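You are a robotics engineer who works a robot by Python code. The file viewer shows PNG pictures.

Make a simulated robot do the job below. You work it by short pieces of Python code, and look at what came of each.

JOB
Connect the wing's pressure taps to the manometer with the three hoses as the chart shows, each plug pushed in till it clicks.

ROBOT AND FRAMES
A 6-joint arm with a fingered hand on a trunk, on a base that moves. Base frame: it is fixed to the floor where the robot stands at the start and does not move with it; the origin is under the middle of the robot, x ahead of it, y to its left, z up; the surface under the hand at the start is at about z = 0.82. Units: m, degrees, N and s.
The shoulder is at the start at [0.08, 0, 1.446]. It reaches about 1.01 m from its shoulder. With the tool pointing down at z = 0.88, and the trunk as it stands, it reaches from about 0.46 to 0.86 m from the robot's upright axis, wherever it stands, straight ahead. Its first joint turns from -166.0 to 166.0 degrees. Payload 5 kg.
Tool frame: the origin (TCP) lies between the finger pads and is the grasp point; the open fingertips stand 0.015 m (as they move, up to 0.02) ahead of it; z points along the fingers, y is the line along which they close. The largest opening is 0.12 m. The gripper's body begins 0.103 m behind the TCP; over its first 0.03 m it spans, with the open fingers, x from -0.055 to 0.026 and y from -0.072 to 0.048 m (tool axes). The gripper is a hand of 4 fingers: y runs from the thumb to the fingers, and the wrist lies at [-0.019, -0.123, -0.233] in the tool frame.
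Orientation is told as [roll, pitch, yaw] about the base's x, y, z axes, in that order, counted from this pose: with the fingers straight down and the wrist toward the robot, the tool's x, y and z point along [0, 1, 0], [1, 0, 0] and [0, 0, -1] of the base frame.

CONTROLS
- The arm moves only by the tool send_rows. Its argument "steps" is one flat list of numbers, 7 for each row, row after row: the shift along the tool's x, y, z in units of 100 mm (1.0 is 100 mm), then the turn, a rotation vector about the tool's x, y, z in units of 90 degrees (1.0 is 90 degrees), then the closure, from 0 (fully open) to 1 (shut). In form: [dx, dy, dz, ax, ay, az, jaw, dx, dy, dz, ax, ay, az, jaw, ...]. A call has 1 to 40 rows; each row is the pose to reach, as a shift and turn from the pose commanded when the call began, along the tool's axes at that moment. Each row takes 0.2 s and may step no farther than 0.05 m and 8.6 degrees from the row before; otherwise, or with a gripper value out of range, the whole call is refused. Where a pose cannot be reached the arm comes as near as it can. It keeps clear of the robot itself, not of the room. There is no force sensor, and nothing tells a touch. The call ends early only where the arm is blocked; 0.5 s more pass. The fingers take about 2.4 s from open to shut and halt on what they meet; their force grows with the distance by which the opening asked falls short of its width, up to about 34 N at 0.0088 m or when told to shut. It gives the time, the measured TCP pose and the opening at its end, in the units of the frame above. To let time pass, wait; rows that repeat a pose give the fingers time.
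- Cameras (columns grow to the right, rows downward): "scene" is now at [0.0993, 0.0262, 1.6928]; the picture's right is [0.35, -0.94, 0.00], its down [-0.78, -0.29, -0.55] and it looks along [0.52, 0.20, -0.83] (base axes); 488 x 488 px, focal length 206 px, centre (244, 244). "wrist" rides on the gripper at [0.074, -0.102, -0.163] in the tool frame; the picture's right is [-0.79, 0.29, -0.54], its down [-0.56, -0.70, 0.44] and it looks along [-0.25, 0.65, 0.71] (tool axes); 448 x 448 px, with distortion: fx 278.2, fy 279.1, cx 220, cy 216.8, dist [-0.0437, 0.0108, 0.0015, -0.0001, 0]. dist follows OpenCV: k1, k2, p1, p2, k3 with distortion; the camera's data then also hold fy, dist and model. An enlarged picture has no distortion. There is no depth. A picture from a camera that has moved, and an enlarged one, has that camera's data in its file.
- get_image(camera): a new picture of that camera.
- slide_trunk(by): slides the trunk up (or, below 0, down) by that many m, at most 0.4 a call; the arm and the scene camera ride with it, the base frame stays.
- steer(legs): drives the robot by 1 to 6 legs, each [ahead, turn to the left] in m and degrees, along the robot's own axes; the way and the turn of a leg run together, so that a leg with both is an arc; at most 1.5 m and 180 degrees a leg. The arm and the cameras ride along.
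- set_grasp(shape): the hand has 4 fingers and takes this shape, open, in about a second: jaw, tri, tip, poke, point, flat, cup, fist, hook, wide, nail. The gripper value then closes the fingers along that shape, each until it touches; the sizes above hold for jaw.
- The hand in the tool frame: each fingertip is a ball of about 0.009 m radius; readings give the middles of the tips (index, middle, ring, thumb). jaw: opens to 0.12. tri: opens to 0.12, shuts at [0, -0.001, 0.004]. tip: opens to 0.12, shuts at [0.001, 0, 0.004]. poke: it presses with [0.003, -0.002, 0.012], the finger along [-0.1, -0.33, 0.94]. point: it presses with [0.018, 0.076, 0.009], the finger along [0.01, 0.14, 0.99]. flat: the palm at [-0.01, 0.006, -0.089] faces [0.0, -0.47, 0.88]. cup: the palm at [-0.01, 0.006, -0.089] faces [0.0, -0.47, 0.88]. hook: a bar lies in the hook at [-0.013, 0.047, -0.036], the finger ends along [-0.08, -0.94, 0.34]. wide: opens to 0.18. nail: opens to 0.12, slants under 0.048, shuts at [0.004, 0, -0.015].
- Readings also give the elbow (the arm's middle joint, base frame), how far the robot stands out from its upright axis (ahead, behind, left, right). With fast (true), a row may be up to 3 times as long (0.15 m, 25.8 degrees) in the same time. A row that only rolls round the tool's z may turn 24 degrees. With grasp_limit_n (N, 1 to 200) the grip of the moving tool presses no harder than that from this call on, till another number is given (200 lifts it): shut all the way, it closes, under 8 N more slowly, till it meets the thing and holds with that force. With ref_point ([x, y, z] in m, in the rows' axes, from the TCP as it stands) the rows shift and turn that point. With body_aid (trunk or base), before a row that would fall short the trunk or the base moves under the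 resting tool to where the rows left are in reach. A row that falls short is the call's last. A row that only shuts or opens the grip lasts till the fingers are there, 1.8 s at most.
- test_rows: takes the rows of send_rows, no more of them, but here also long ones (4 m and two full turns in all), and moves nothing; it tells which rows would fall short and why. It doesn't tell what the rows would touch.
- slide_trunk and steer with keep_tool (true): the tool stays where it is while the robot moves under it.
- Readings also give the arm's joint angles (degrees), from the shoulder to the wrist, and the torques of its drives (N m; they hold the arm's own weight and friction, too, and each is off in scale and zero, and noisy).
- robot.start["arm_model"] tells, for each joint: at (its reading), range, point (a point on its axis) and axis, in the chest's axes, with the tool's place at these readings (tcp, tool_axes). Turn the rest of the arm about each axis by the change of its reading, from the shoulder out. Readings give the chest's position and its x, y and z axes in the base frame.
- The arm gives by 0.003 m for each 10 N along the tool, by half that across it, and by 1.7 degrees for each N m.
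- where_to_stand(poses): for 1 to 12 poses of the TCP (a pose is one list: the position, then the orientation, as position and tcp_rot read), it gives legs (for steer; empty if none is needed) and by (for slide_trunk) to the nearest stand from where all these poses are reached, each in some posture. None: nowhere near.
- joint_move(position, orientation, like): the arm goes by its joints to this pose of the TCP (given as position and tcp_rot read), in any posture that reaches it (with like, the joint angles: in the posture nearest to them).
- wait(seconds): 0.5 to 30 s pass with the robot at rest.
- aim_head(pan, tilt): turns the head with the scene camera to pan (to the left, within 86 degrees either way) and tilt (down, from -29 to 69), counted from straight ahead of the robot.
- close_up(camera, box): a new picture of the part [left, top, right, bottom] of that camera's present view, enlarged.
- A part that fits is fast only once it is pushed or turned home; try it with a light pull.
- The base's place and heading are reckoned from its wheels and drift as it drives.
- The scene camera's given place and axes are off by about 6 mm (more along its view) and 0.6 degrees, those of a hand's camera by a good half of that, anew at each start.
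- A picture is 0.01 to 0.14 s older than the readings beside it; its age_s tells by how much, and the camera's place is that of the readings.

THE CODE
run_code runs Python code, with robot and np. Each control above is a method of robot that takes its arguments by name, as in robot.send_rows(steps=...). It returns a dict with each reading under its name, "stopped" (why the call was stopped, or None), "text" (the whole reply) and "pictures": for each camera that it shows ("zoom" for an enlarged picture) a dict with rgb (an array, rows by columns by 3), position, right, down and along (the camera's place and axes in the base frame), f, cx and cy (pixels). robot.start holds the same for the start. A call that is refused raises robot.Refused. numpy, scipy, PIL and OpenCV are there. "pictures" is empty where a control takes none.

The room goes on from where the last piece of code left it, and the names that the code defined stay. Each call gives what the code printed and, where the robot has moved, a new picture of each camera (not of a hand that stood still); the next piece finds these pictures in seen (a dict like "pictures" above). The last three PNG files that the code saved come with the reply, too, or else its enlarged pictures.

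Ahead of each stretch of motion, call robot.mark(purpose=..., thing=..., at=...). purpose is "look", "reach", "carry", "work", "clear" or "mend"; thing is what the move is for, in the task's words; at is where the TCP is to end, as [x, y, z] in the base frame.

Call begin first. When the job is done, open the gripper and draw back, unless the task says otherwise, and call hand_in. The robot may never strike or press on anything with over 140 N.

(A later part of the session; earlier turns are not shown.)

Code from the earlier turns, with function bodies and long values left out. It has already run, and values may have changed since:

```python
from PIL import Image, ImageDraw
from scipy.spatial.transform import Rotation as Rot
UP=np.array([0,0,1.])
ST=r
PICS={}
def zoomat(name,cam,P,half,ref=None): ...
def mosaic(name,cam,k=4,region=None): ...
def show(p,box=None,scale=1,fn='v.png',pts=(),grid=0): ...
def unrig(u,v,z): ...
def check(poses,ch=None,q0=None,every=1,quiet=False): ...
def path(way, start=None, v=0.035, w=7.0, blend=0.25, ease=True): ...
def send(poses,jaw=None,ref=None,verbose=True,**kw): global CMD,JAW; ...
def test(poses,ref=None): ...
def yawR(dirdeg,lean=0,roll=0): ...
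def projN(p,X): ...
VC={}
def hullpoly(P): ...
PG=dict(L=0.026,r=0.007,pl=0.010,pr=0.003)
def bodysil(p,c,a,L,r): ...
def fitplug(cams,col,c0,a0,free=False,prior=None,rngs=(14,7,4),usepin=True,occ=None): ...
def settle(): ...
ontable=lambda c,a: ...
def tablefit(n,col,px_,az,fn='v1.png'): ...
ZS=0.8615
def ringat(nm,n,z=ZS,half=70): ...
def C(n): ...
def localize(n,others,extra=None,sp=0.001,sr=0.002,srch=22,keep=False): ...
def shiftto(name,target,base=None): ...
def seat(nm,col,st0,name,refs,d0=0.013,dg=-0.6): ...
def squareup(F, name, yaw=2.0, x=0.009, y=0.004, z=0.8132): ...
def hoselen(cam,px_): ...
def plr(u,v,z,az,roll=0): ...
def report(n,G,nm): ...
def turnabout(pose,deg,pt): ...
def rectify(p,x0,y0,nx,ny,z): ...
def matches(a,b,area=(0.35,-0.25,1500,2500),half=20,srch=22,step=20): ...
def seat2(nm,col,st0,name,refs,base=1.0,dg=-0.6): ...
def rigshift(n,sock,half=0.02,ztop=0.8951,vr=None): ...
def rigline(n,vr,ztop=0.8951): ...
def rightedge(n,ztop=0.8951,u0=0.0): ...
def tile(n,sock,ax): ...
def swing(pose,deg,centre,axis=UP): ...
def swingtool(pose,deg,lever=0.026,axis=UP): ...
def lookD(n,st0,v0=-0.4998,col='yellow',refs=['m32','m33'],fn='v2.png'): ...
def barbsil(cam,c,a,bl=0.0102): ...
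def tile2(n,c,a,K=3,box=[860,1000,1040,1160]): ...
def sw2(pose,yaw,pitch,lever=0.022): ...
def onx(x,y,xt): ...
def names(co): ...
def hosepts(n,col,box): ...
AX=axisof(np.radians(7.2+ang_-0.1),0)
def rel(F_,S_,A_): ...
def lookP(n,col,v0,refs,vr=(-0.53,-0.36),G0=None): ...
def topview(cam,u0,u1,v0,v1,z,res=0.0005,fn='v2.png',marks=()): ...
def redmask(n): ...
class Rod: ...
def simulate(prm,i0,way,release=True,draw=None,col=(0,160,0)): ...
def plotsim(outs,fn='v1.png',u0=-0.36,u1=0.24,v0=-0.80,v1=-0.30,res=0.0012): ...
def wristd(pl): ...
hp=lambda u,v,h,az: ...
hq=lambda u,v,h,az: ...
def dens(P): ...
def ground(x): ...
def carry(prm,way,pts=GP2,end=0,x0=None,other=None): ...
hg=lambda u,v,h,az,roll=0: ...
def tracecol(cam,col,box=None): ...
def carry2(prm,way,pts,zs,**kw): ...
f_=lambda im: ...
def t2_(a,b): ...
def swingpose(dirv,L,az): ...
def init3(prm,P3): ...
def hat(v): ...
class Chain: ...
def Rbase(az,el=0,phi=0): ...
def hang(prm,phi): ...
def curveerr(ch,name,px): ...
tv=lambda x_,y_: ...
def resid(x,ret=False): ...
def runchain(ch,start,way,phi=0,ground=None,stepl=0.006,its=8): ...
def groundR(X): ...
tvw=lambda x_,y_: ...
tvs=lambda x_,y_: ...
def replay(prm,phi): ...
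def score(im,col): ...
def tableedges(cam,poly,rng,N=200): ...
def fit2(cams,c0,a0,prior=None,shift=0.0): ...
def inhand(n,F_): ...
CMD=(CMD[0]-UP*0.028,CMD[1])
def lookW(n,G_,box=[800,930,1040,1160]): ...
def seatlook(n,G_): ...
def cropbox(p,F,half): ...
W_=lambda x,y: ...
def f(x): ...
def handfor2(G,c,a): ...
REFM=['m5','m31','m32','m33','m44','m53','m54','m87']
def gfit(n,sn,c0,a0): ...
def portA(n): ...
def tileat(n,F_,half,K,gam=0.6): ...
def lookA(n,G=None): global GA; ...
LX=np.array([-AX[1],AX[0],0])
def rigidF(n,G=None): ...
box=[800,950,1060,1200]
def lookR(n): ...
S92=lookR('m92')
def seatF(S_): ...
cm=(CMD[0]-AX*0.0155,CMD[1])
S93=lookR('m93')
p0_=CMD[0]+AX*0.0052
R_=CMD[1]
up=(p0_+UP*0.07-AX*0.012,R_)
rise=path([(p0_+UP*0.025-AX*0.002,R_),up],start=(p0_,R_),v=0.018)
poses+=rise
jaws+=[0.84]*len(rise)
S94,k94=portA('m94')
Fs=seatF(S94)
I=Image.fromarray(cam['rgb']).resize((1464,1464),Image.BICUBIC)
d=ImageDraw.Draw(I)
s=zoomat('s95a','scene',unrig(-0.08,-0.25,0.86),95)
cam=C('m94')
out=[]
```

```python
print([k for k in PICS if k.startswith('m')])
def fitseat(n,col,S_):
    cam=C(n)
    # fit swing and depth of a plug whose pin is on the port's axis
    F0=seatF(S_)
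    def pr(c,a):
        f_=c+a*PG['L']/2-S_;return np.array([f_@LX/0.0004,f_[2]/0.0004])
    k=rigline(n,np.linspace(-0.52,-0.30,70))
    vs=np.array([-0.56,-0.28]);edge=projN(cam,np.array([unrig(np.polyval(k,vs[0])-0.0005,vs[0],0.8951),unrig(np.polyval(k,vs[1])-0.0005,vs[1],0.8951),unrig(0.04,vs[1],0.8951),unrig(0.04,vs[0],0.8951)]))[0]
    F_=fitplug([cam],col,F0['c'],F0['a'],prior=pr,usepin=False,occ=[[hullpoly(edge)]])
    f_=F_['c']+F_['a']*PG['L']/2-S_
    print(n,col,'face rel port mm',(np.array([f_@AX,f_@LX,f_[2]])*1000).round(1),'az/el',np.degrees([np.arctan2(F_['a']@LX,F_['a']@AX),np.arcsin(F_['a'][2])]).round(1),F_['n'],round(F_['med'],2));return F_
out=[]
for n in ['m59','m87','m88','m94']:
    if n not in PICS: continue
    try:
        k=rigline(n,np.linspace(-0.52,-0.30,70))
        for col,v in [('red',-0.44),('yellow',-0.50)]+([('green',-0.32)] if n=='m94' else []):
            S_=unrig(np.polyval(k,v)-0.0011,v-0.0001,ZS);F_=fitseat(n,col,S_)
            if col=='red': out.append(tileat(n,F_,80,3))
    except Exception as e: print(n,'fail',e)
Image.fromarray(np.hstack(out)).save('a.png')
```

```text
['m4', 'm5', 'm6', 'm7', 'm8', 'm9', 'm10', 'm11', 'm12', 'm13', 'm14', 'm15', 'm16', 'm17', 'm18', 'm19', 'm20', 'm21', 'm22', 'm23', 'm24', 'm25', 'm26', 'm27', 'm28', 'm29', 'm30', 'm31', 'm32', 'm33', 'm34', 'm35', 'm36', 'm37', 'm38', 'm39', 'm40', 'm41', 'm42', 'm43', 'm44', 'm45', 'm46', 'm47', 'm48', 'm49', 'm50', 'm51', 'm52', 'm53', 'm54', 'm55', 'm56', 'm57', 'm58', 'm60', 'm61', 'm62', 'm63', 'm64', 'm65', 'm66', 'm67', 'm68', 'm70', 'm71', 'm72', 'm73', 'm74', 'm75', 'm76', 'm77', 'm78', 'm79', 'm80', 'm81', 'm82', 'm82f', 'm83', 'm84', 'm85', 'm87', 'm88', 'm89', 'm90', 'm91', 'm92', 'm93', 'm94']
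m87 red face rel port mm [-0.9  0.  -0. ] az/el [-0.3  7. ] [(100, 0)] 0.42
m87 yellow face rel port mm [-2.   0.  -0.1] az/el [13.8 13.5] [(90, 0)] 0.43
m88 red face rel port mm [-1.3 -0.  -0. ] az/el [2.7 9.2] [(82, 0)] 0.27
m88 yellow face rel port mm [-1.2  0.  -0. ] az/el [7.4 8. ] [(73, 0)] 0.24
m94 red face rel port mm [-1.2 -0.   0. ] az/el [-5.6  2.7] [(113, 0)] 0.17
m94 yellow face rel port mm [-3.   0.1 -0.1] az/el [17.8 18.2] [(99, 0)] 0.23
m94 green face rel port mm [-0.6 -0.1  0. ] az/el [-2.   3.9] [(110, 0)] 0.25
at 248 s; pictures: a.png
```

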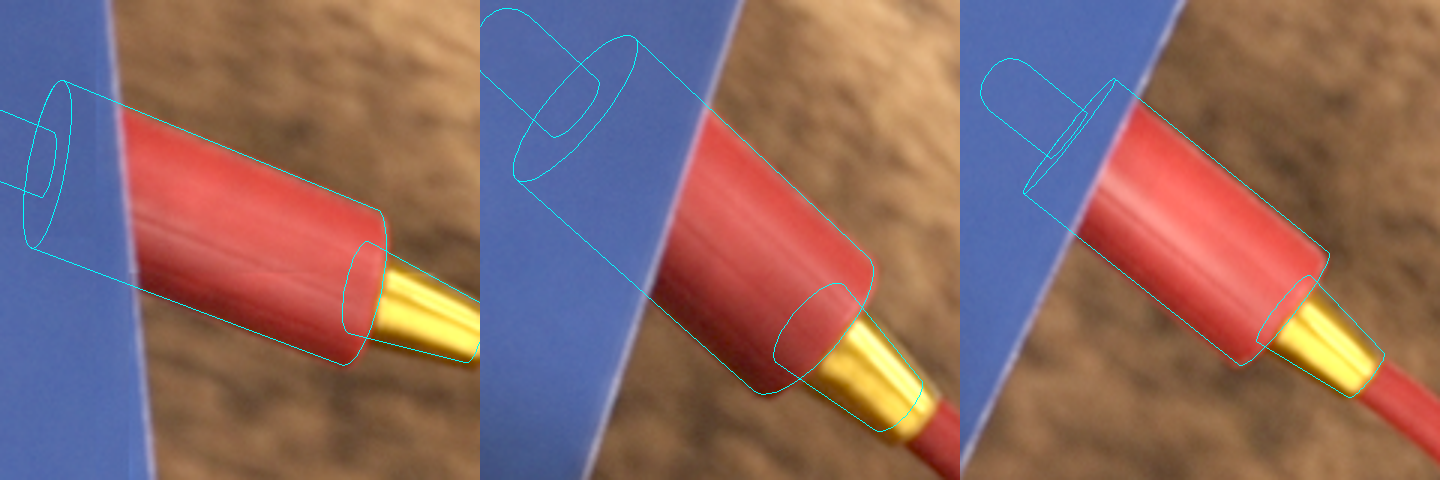

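```python
def occbox(n):
    cam=C(n);vs=np.array([-0.534,-0.286]);k=k94
    return hullpoly(projN(cam,np.array([unrig(np.polyval(k,vs[0])-0.0005,vs[0],0.8951),unrig(np.polyval(k,vs[1])-0.0005,vs[1],0.8951),unrig(0.04,vs[1],0.8951),unrig(0.04,vs[0],0.8951)]))[0])
def multiseat(ns,col,S_,occ=True):
    F0=seatF(S_)
    def pr(c,a):
        f_=c+a*PG['L']/2-S_;return np.array([f_@LX/0.0005,f_[2]/0.0005])
    F_=fitplug([C(n) for n in ns],col,F0['c'],F0['a'],prior=pr,usepin=False,occ=[[occbox(n)] for n in ns] if occ else None)
    f_=F_['c']+F_['a']*PG['L']/2-S_
    print(ns,col,'face rel port mm',(np.array([f_@AX,f_@LX,f_[2]])*1000).round(1),'az/el',np.degrees([np.arctan2(F_['a']@LX,F_['a']@AX),np.arcsin(F_['a'][2])]).round(1),F_['n'],round(F_['med'],2));return F_
SC=unrig(np.polyval(k94,-0.44)-0.0011,-0.4401,ZS);SD=unrig(np.polyval(k94,-0.5)-0.0011,-0.5001,ZS)
FC=multiseat(['m87','m88','m94'],'red',SC);FD=multiseat(['m87','m88','m94'],'yellow',SD)
def visible(P):
    o=[]
    for n in [k for k in PICS if k.startswith('m') and k in VC]:
        q,z=projN(C(n),P)
        if z>0 and 90<q.min() and q.max()<1700 and PICS[n]['rgb'][int(q[1]),int(q[0])].sum()>0: o.append((n,round(float(z),2),tuple(PICS[n]['rgb'][int(q[1]),int(q[0])].tolist())))
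    return o
print([x for x in visible(FC['c']-AX*0.006) if x[2][0]>1.8*x[2][1]])
SN=unrig(-0.0009,0,ZS)
print([x for x in visible(seatF(SN)['c']-AX*0.006) if x[2][0]>1.8*x[2][1]])
```

```text
['m87', 'm88', 'm94'] red face rel port mm [-1.  0.  0.] az/el [-1.8  6.1] [(102, 0), (83, 0), (109, 0)] 0.4
['m87', 'm88', 'm94'] yellow face rel port mm [-0.8  0.1 -0.1] az/el [-0.8  4.2] [(92, 0), (73, 0), (96, 0)] 0.39
[('m55', 0.19, (6, 2, 1)), ('m65', 0.19, (110, 19, 14)), ('m70', 0.42, (108, 26, 21)), ('m74', 0.42, (112, 26, 22)), ('m77', 0.42, (126, 31, 27)), ('m78', 0.4, (131, 36, 31)), ('m79', 0.41, (136, 40, 34)), ('m80', 0.41, (144, 48, 43)), ('m81', 0.41, (159, 52, 46)), ('m82', 0.41, (153, 51, 44)), ('m87', 0.29, (138, 35, 29)), ('m88', 0.26, (115, 28, 23)), ('m89', 0.26, (115, 28, 22)), ('m90', 0.26, (100, 20, 17)), ('m91', 0.27, (120, 30, 25)), ('m92', 0.27, (109, 25, 20)), ('m93', 0.27, (113, 27, 23)), ('m94', 0.31, (157, 40, 35))]
[('m45', 0.16, (144, 28, 23)), ('m70', 0.17, (163, 59, 52)), ('m72', 0.38, (186, 69, 59)), ('m74', 0.17, (189, 71, 62)), ('m77', 0.17, (184, 71, 63)), ('m78', 0.15, (169, 65, 57)), ('m79', 0.16, (175, 65, 57)), ('m80', 0.16, (175, 62, 54)), ('m81', 0.16, (176, 63, 55)), ('m82', 0.16, (174, 63, 55))]
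at 248 s; pictures: none, as the robot has not moved
```

```python
rows=[]
ns=['m57','m58','m65','m70','m82','m87','m94','m88']
t=[np.array(Image.fromarray(tileat(n,FC,int(0.024*C(n)['f']/projN(C(n),FC['c'])[1]),3)).resize((440,440),Image.BICUBIC)) for n in ns]
Image.fromarray(np.vstack([np.hstack(t[:4]),np.hstack(t[4:])])).save('a.png')
FN=multiseat(['m70','m74','m82'],'red',SN,occ=False)
ns=['m45','m70','m82','s95w']
t=[np.array(Image.fromarray(tileat(n,FN,int(0.024*C(n)['f']/projN(C(n),FN['c'])[1]),3)).resize((440,440),Image.BICUBIC)) for n in ns]
Image.fromarray(np.hstack(t)).save('b.png')
```

```text
['m70', 'm74', 'm82'] red face rel port mm [-0.2 -0.6  0.1] az/el [5.5 4.6] [(115, 0), (119, 0), (110, 0)] 0.25
at 248 s; pictures: a.png, b.png
```

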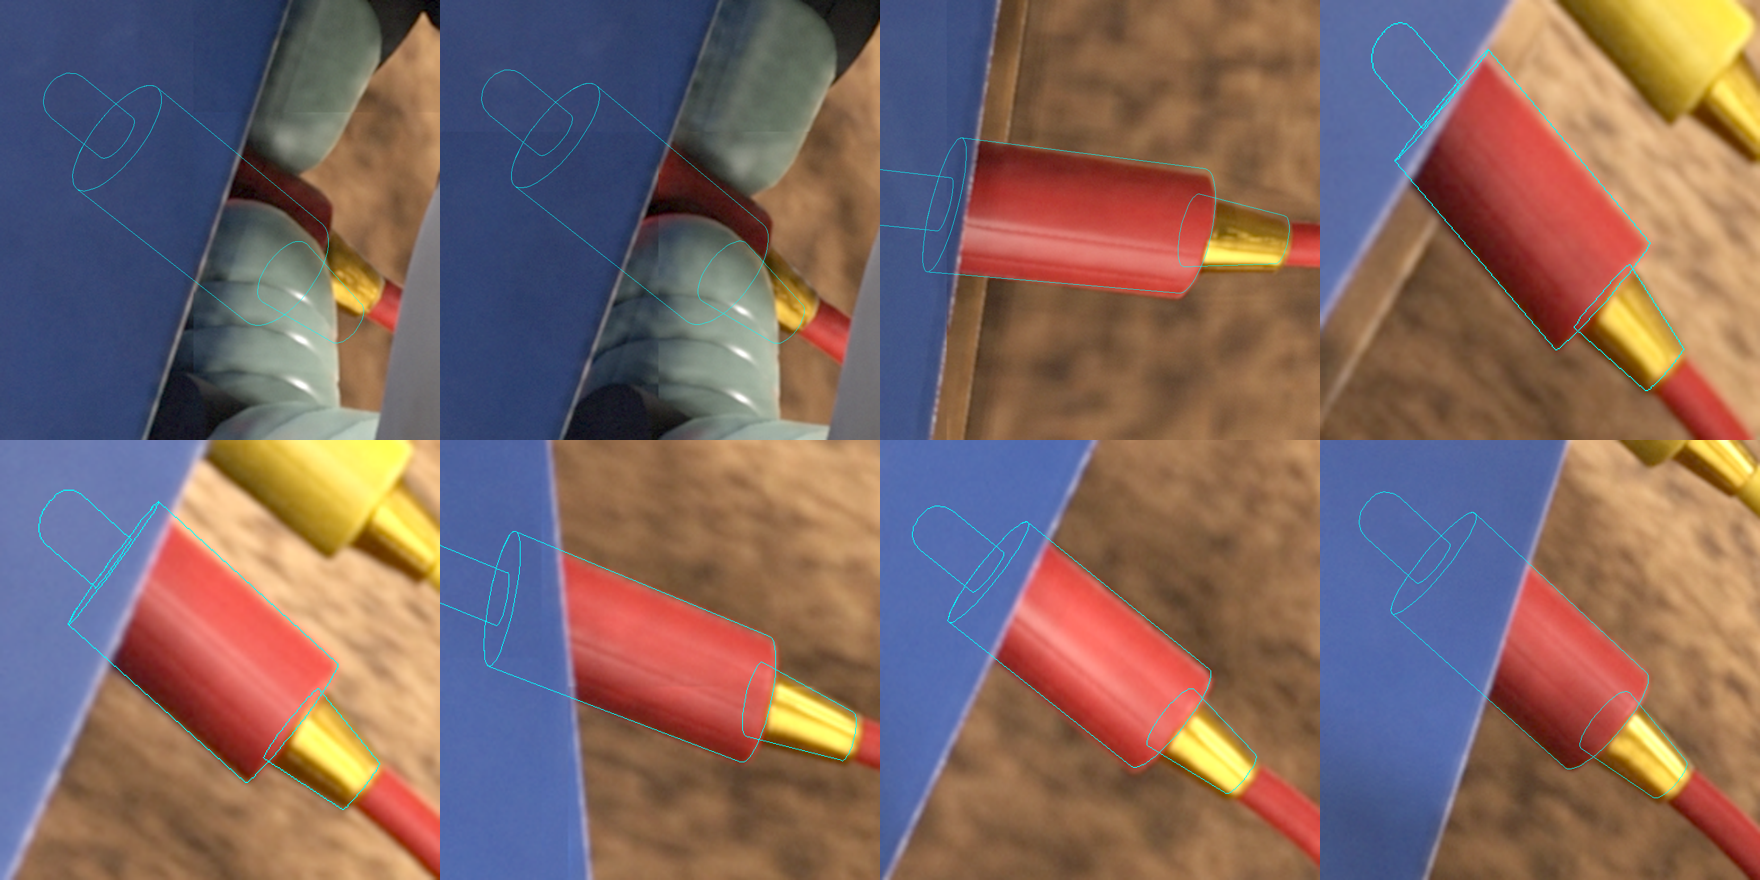

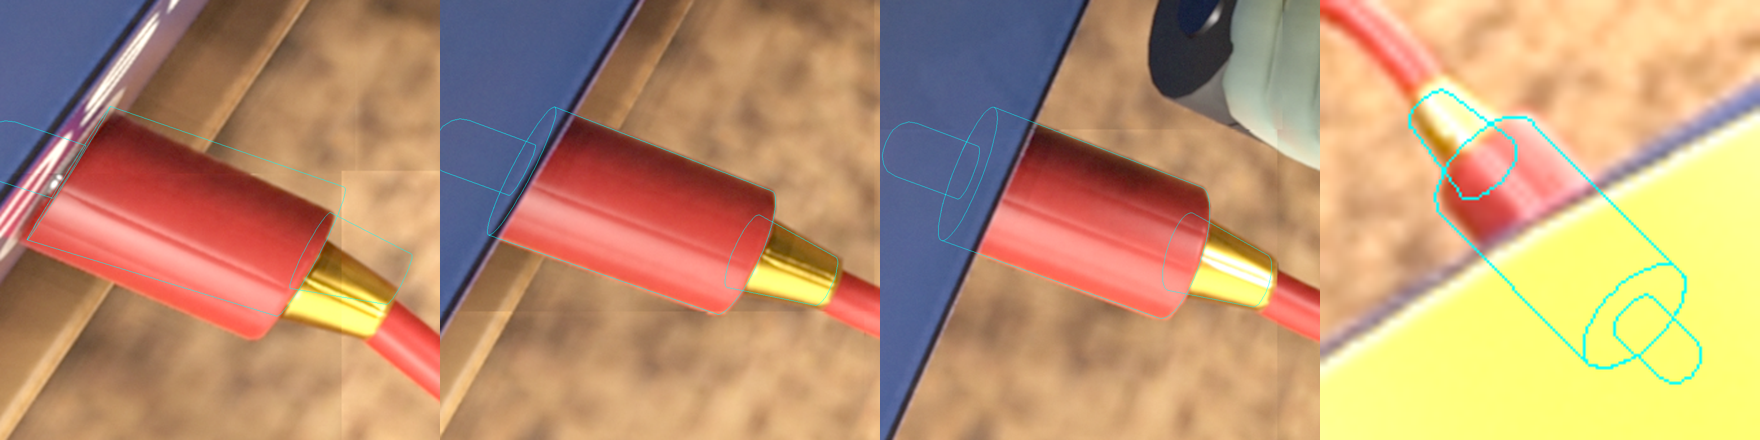

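```python
R_=CMD[1]
endp=(unrig(0.05,-0.27,1.13),yawR(7.2-8))
way=[(CMD[0]+UP*0.10+AX*0.005,R_),endp]
pe=path(way,start=CMD,v=0.04);t_=test(pe,CMD);print(len(pe),t_);W,Q=check(pe)
assert t_=='every row is in reach' and W['hand_chart']>0.03 and W['arm_rig']>0.075
robot.mark(purpose='clear',thing='draw the open hand back from the rig',at=[float(x) for x in endp[0]])
send(pe,0.0,ref=CMD)
settle();mosaic('m96','wrist',4,[0,0,448,448]);show(PICS['m96'],scale=0.55,fn='c.png')
s=zoomat('s96a','scene',unrig(-0.08,-0.25,0.86),95);Image.fromarray(s['rgb']).resize((976,976),Image.BICUBIC).save('b.png')
print(ST['finger_gap'] if 'finger_gap' in ST else ST.keys())
```

```text
8 would fall short: row 4, 5, 6, 7, 8 (row 4: joint 5 at its end (1 is at the shoulder); short by 0.021 m and 0.0 degrees; no clear posture reaches the last pose from here; it does with the tool turned by [-21.0, 21.0, 0.0] degrees about the base axes; with body_aid the robot looks for a place from which the rows are in reach)
{'err': np.float64(59.132), 'arm_rig': np.float64(0.157), 'arm_chart': np.float64(0.139), 'cam_chart': np.float64(0.207), 'cam_rig': np.float64(0.157), 'hand_chart': np.float64(0.08)} q end [ -13.   15.    0.  124.   53. -115.  -57.] elbow 84.0 124.0 J5 115.0 J6 80.0
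Traceback (most recent call last):
  File "code191", line 5, in <module>
    assert t_=='every row is in reach' and W['hand_chart']>0.03 and W['arm_rig']>0.075
           ^^^^^^^^^^^^^^^^^^^^^^^^^^^^^^^^^^^^^^^^^^^^^^^^^^^^^^^^^^^^^^^^^^^^^^^^^^^
AssertionError
at 248 s; pictures: scene, wrist
```

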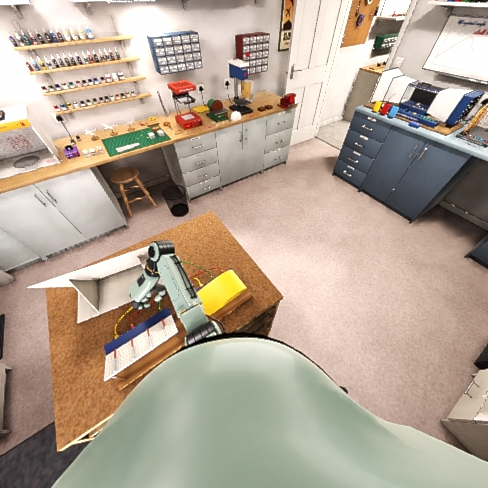

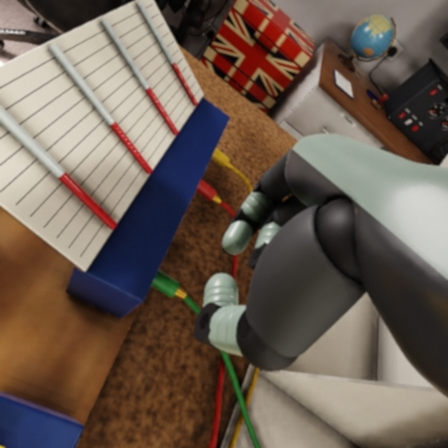

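```python
Rt=lambda k:Rot.from_rotvec(np.radians([-22*k,24*k,0])).as_matrix()@R_
endp=(unrig(0.03,-0.29,1.11),Rt(1.0))
way=[(CMD[0]+UP*0.09+AX*0.005,Rt(0.4)),endp]
pe=path(way,start=CMD,v=0.04);t_=test(pe,CMD);print(len(pe),t_);W,Q=check(pe)
if t_=='every row is in reach' and W['hand_chart']>0.03 and W['arm_rig']>0.075:
    robot.mark(purpose='clear',thing='draw the open hand back from the rig',at=[float(x) for x in endp[0]])
    send(pe,0.0,ref=CMD)
    settle();mosaic('m96','wrist',4,[0,0,448,448]);show(PICS['m96'],scale=0.55,fn='c.png')
    s=zoomat('s96a','scene',unrig(-0.08,-0.25,0.86),95);Image.fromarray(s['rgb']).resize((976,976),Image.BICUBIC).save('b.png')
```

```text
7 every row is in reach
{'err': np.float64(0.0), 'arm_rig': np.float64(0.157), 'arm_chart': np.float64(0.144), 'cam_chart': np.float64(0.212), 'cam_rig': np.float64(0.152), 'hand_chart': np.float64(0.086)} q end [  -8.   11.    0.  121.   66. -108.  -79.] elbow 85.0 121.0 J5 108.0 J6 81.0
t 249.6 stopped None pos [0.7858 0.3007 1.1106] rot [-25.7, -18.2, -79.4] err mm [-4.2  0.6  0.6] deg [-0.04  0.08  0.17] gap 0.0648 chest z 1.4696
  q [-8.2, 11.7, 0.0, 121.0, 66.2, -108.4, -79.1] tau [-1.29, 15.43, 0.58, 6.41, 1.85, 0.62, 0.15] tips [0.0003, 0.0437, 0.0011] [-0.0011, -0.0437, -0.0007] {"joints allow a turn about the tool's z of": [160.0, -10.0]}
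at 251 s; pictures: scene, wrist, c.png, b.png
```

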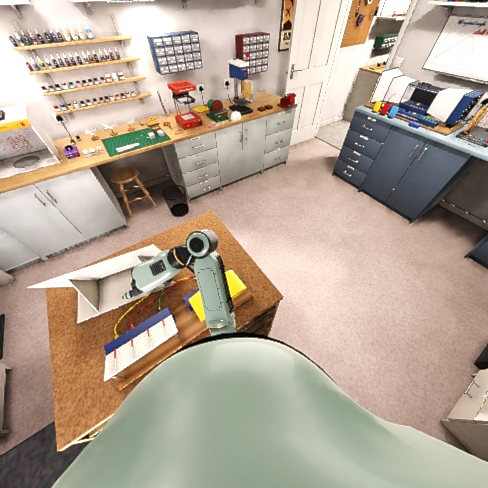

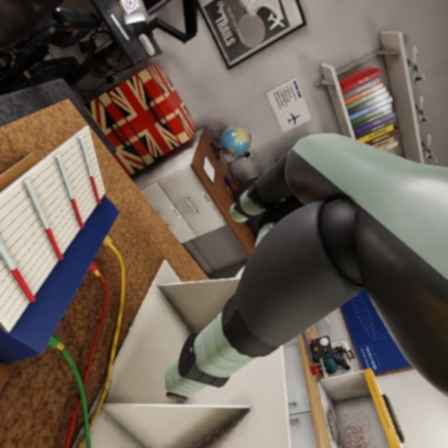

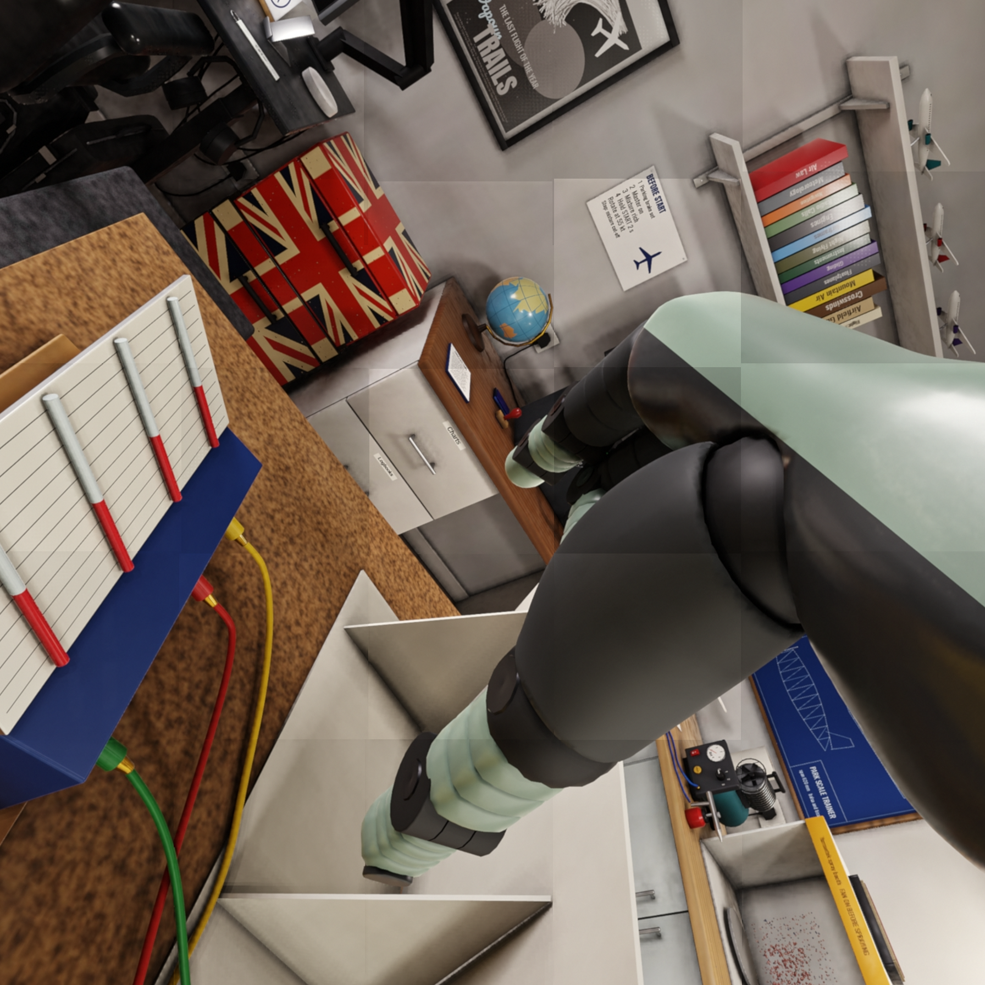

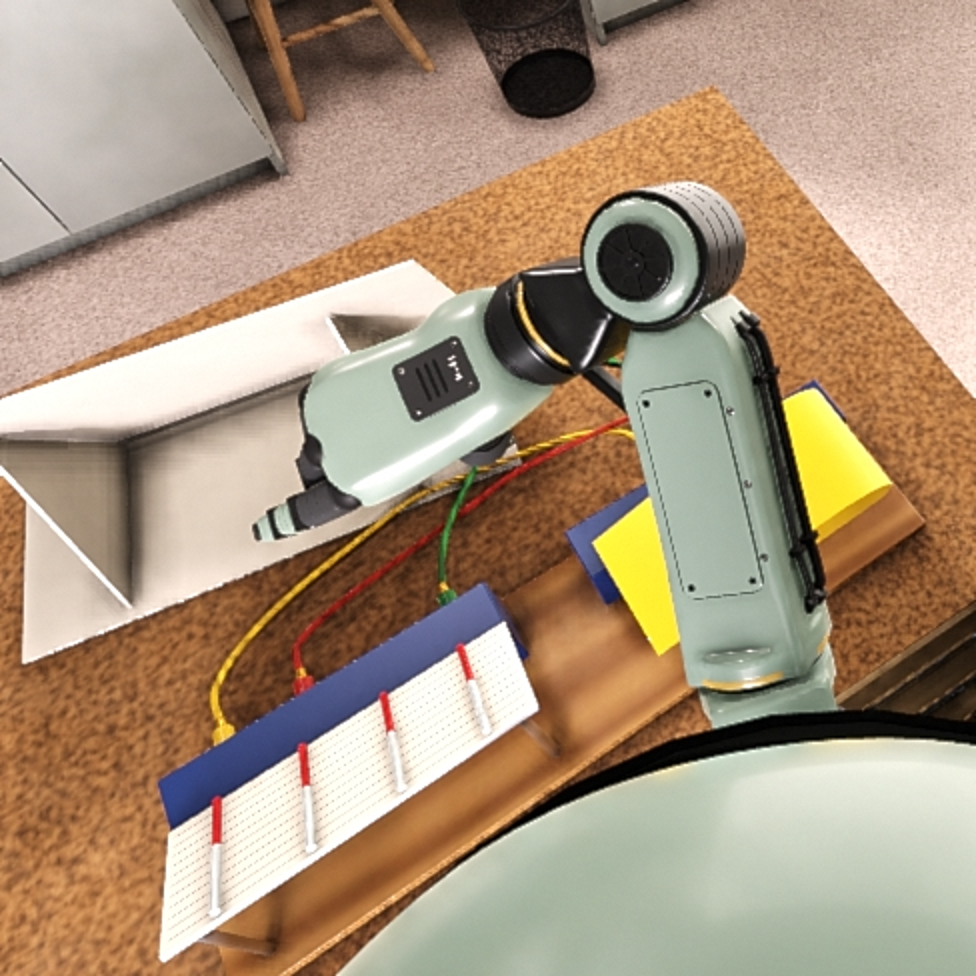

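```python
ks=list(PICS.keys());print(ks[:45])
sel=[k for k in ks if not k.startswith('_')][:20]
th=[]
for k in sel:
    I=Image.fromarray(PICS[k]['rgb']).resize((360,360),Image.LANCZOS);ImageDraw.Draw(I).text((4,4),k,fill=(0,255,255));th.append(np.array(I))
while len(th)%5: th.append(np.zeros((360,360,3),'u1'))
Image.fromarray(np.vstack([np.hstack(th[i:i+5]) for i in range(0,len(th),5)])).save('a.png')
```

```text
['s0_wing', 's0_man', 'w0_man1', 'w0_man2', 'w0_man', 's1', 'w1', 's1_chart', 'w1_wing', 'w1_red', 'w1_wing2', 'w1_yel', 's1_wing', 's2', 'w2', 's2_all', 's2_wing', 's2_man', 's2_base', 's2_chair', 's3', 'w3', 's3_all', 's4', 'w4', 's4_all', '_b', 'm4', 'm5', 's5', 's5_hand', 'm6', 'm7', 'm8', 's8', 's8_hand', 'm9', 's9', 's9_hand', 'm10', 'm11', 'm12', 's12', 's12_hand', 'm13']
at 251 s; pictures: a.png
```

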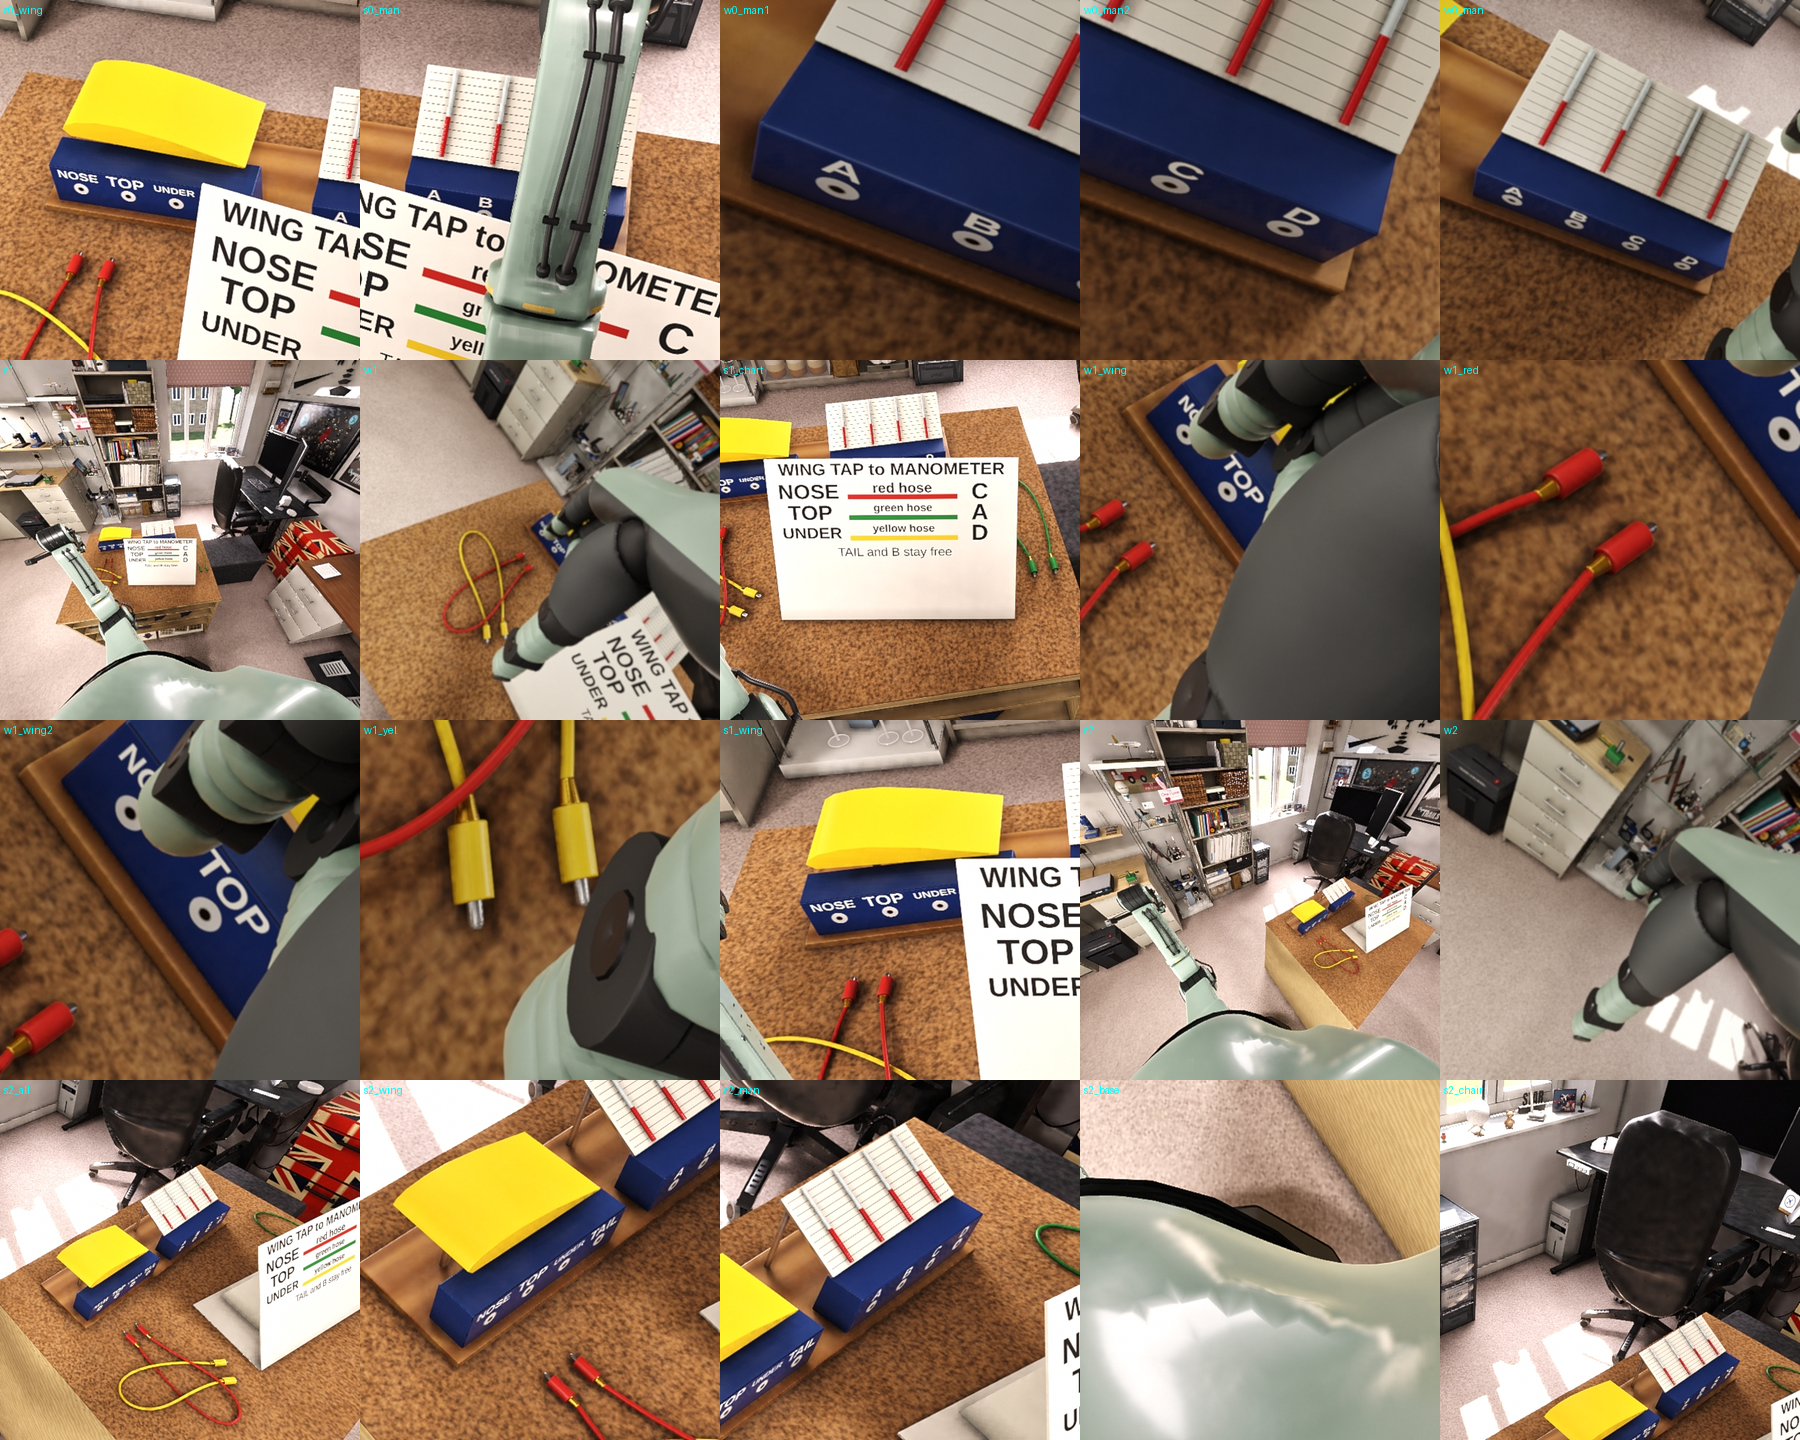

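Request:
hand_in()

```text
Handed in.
```

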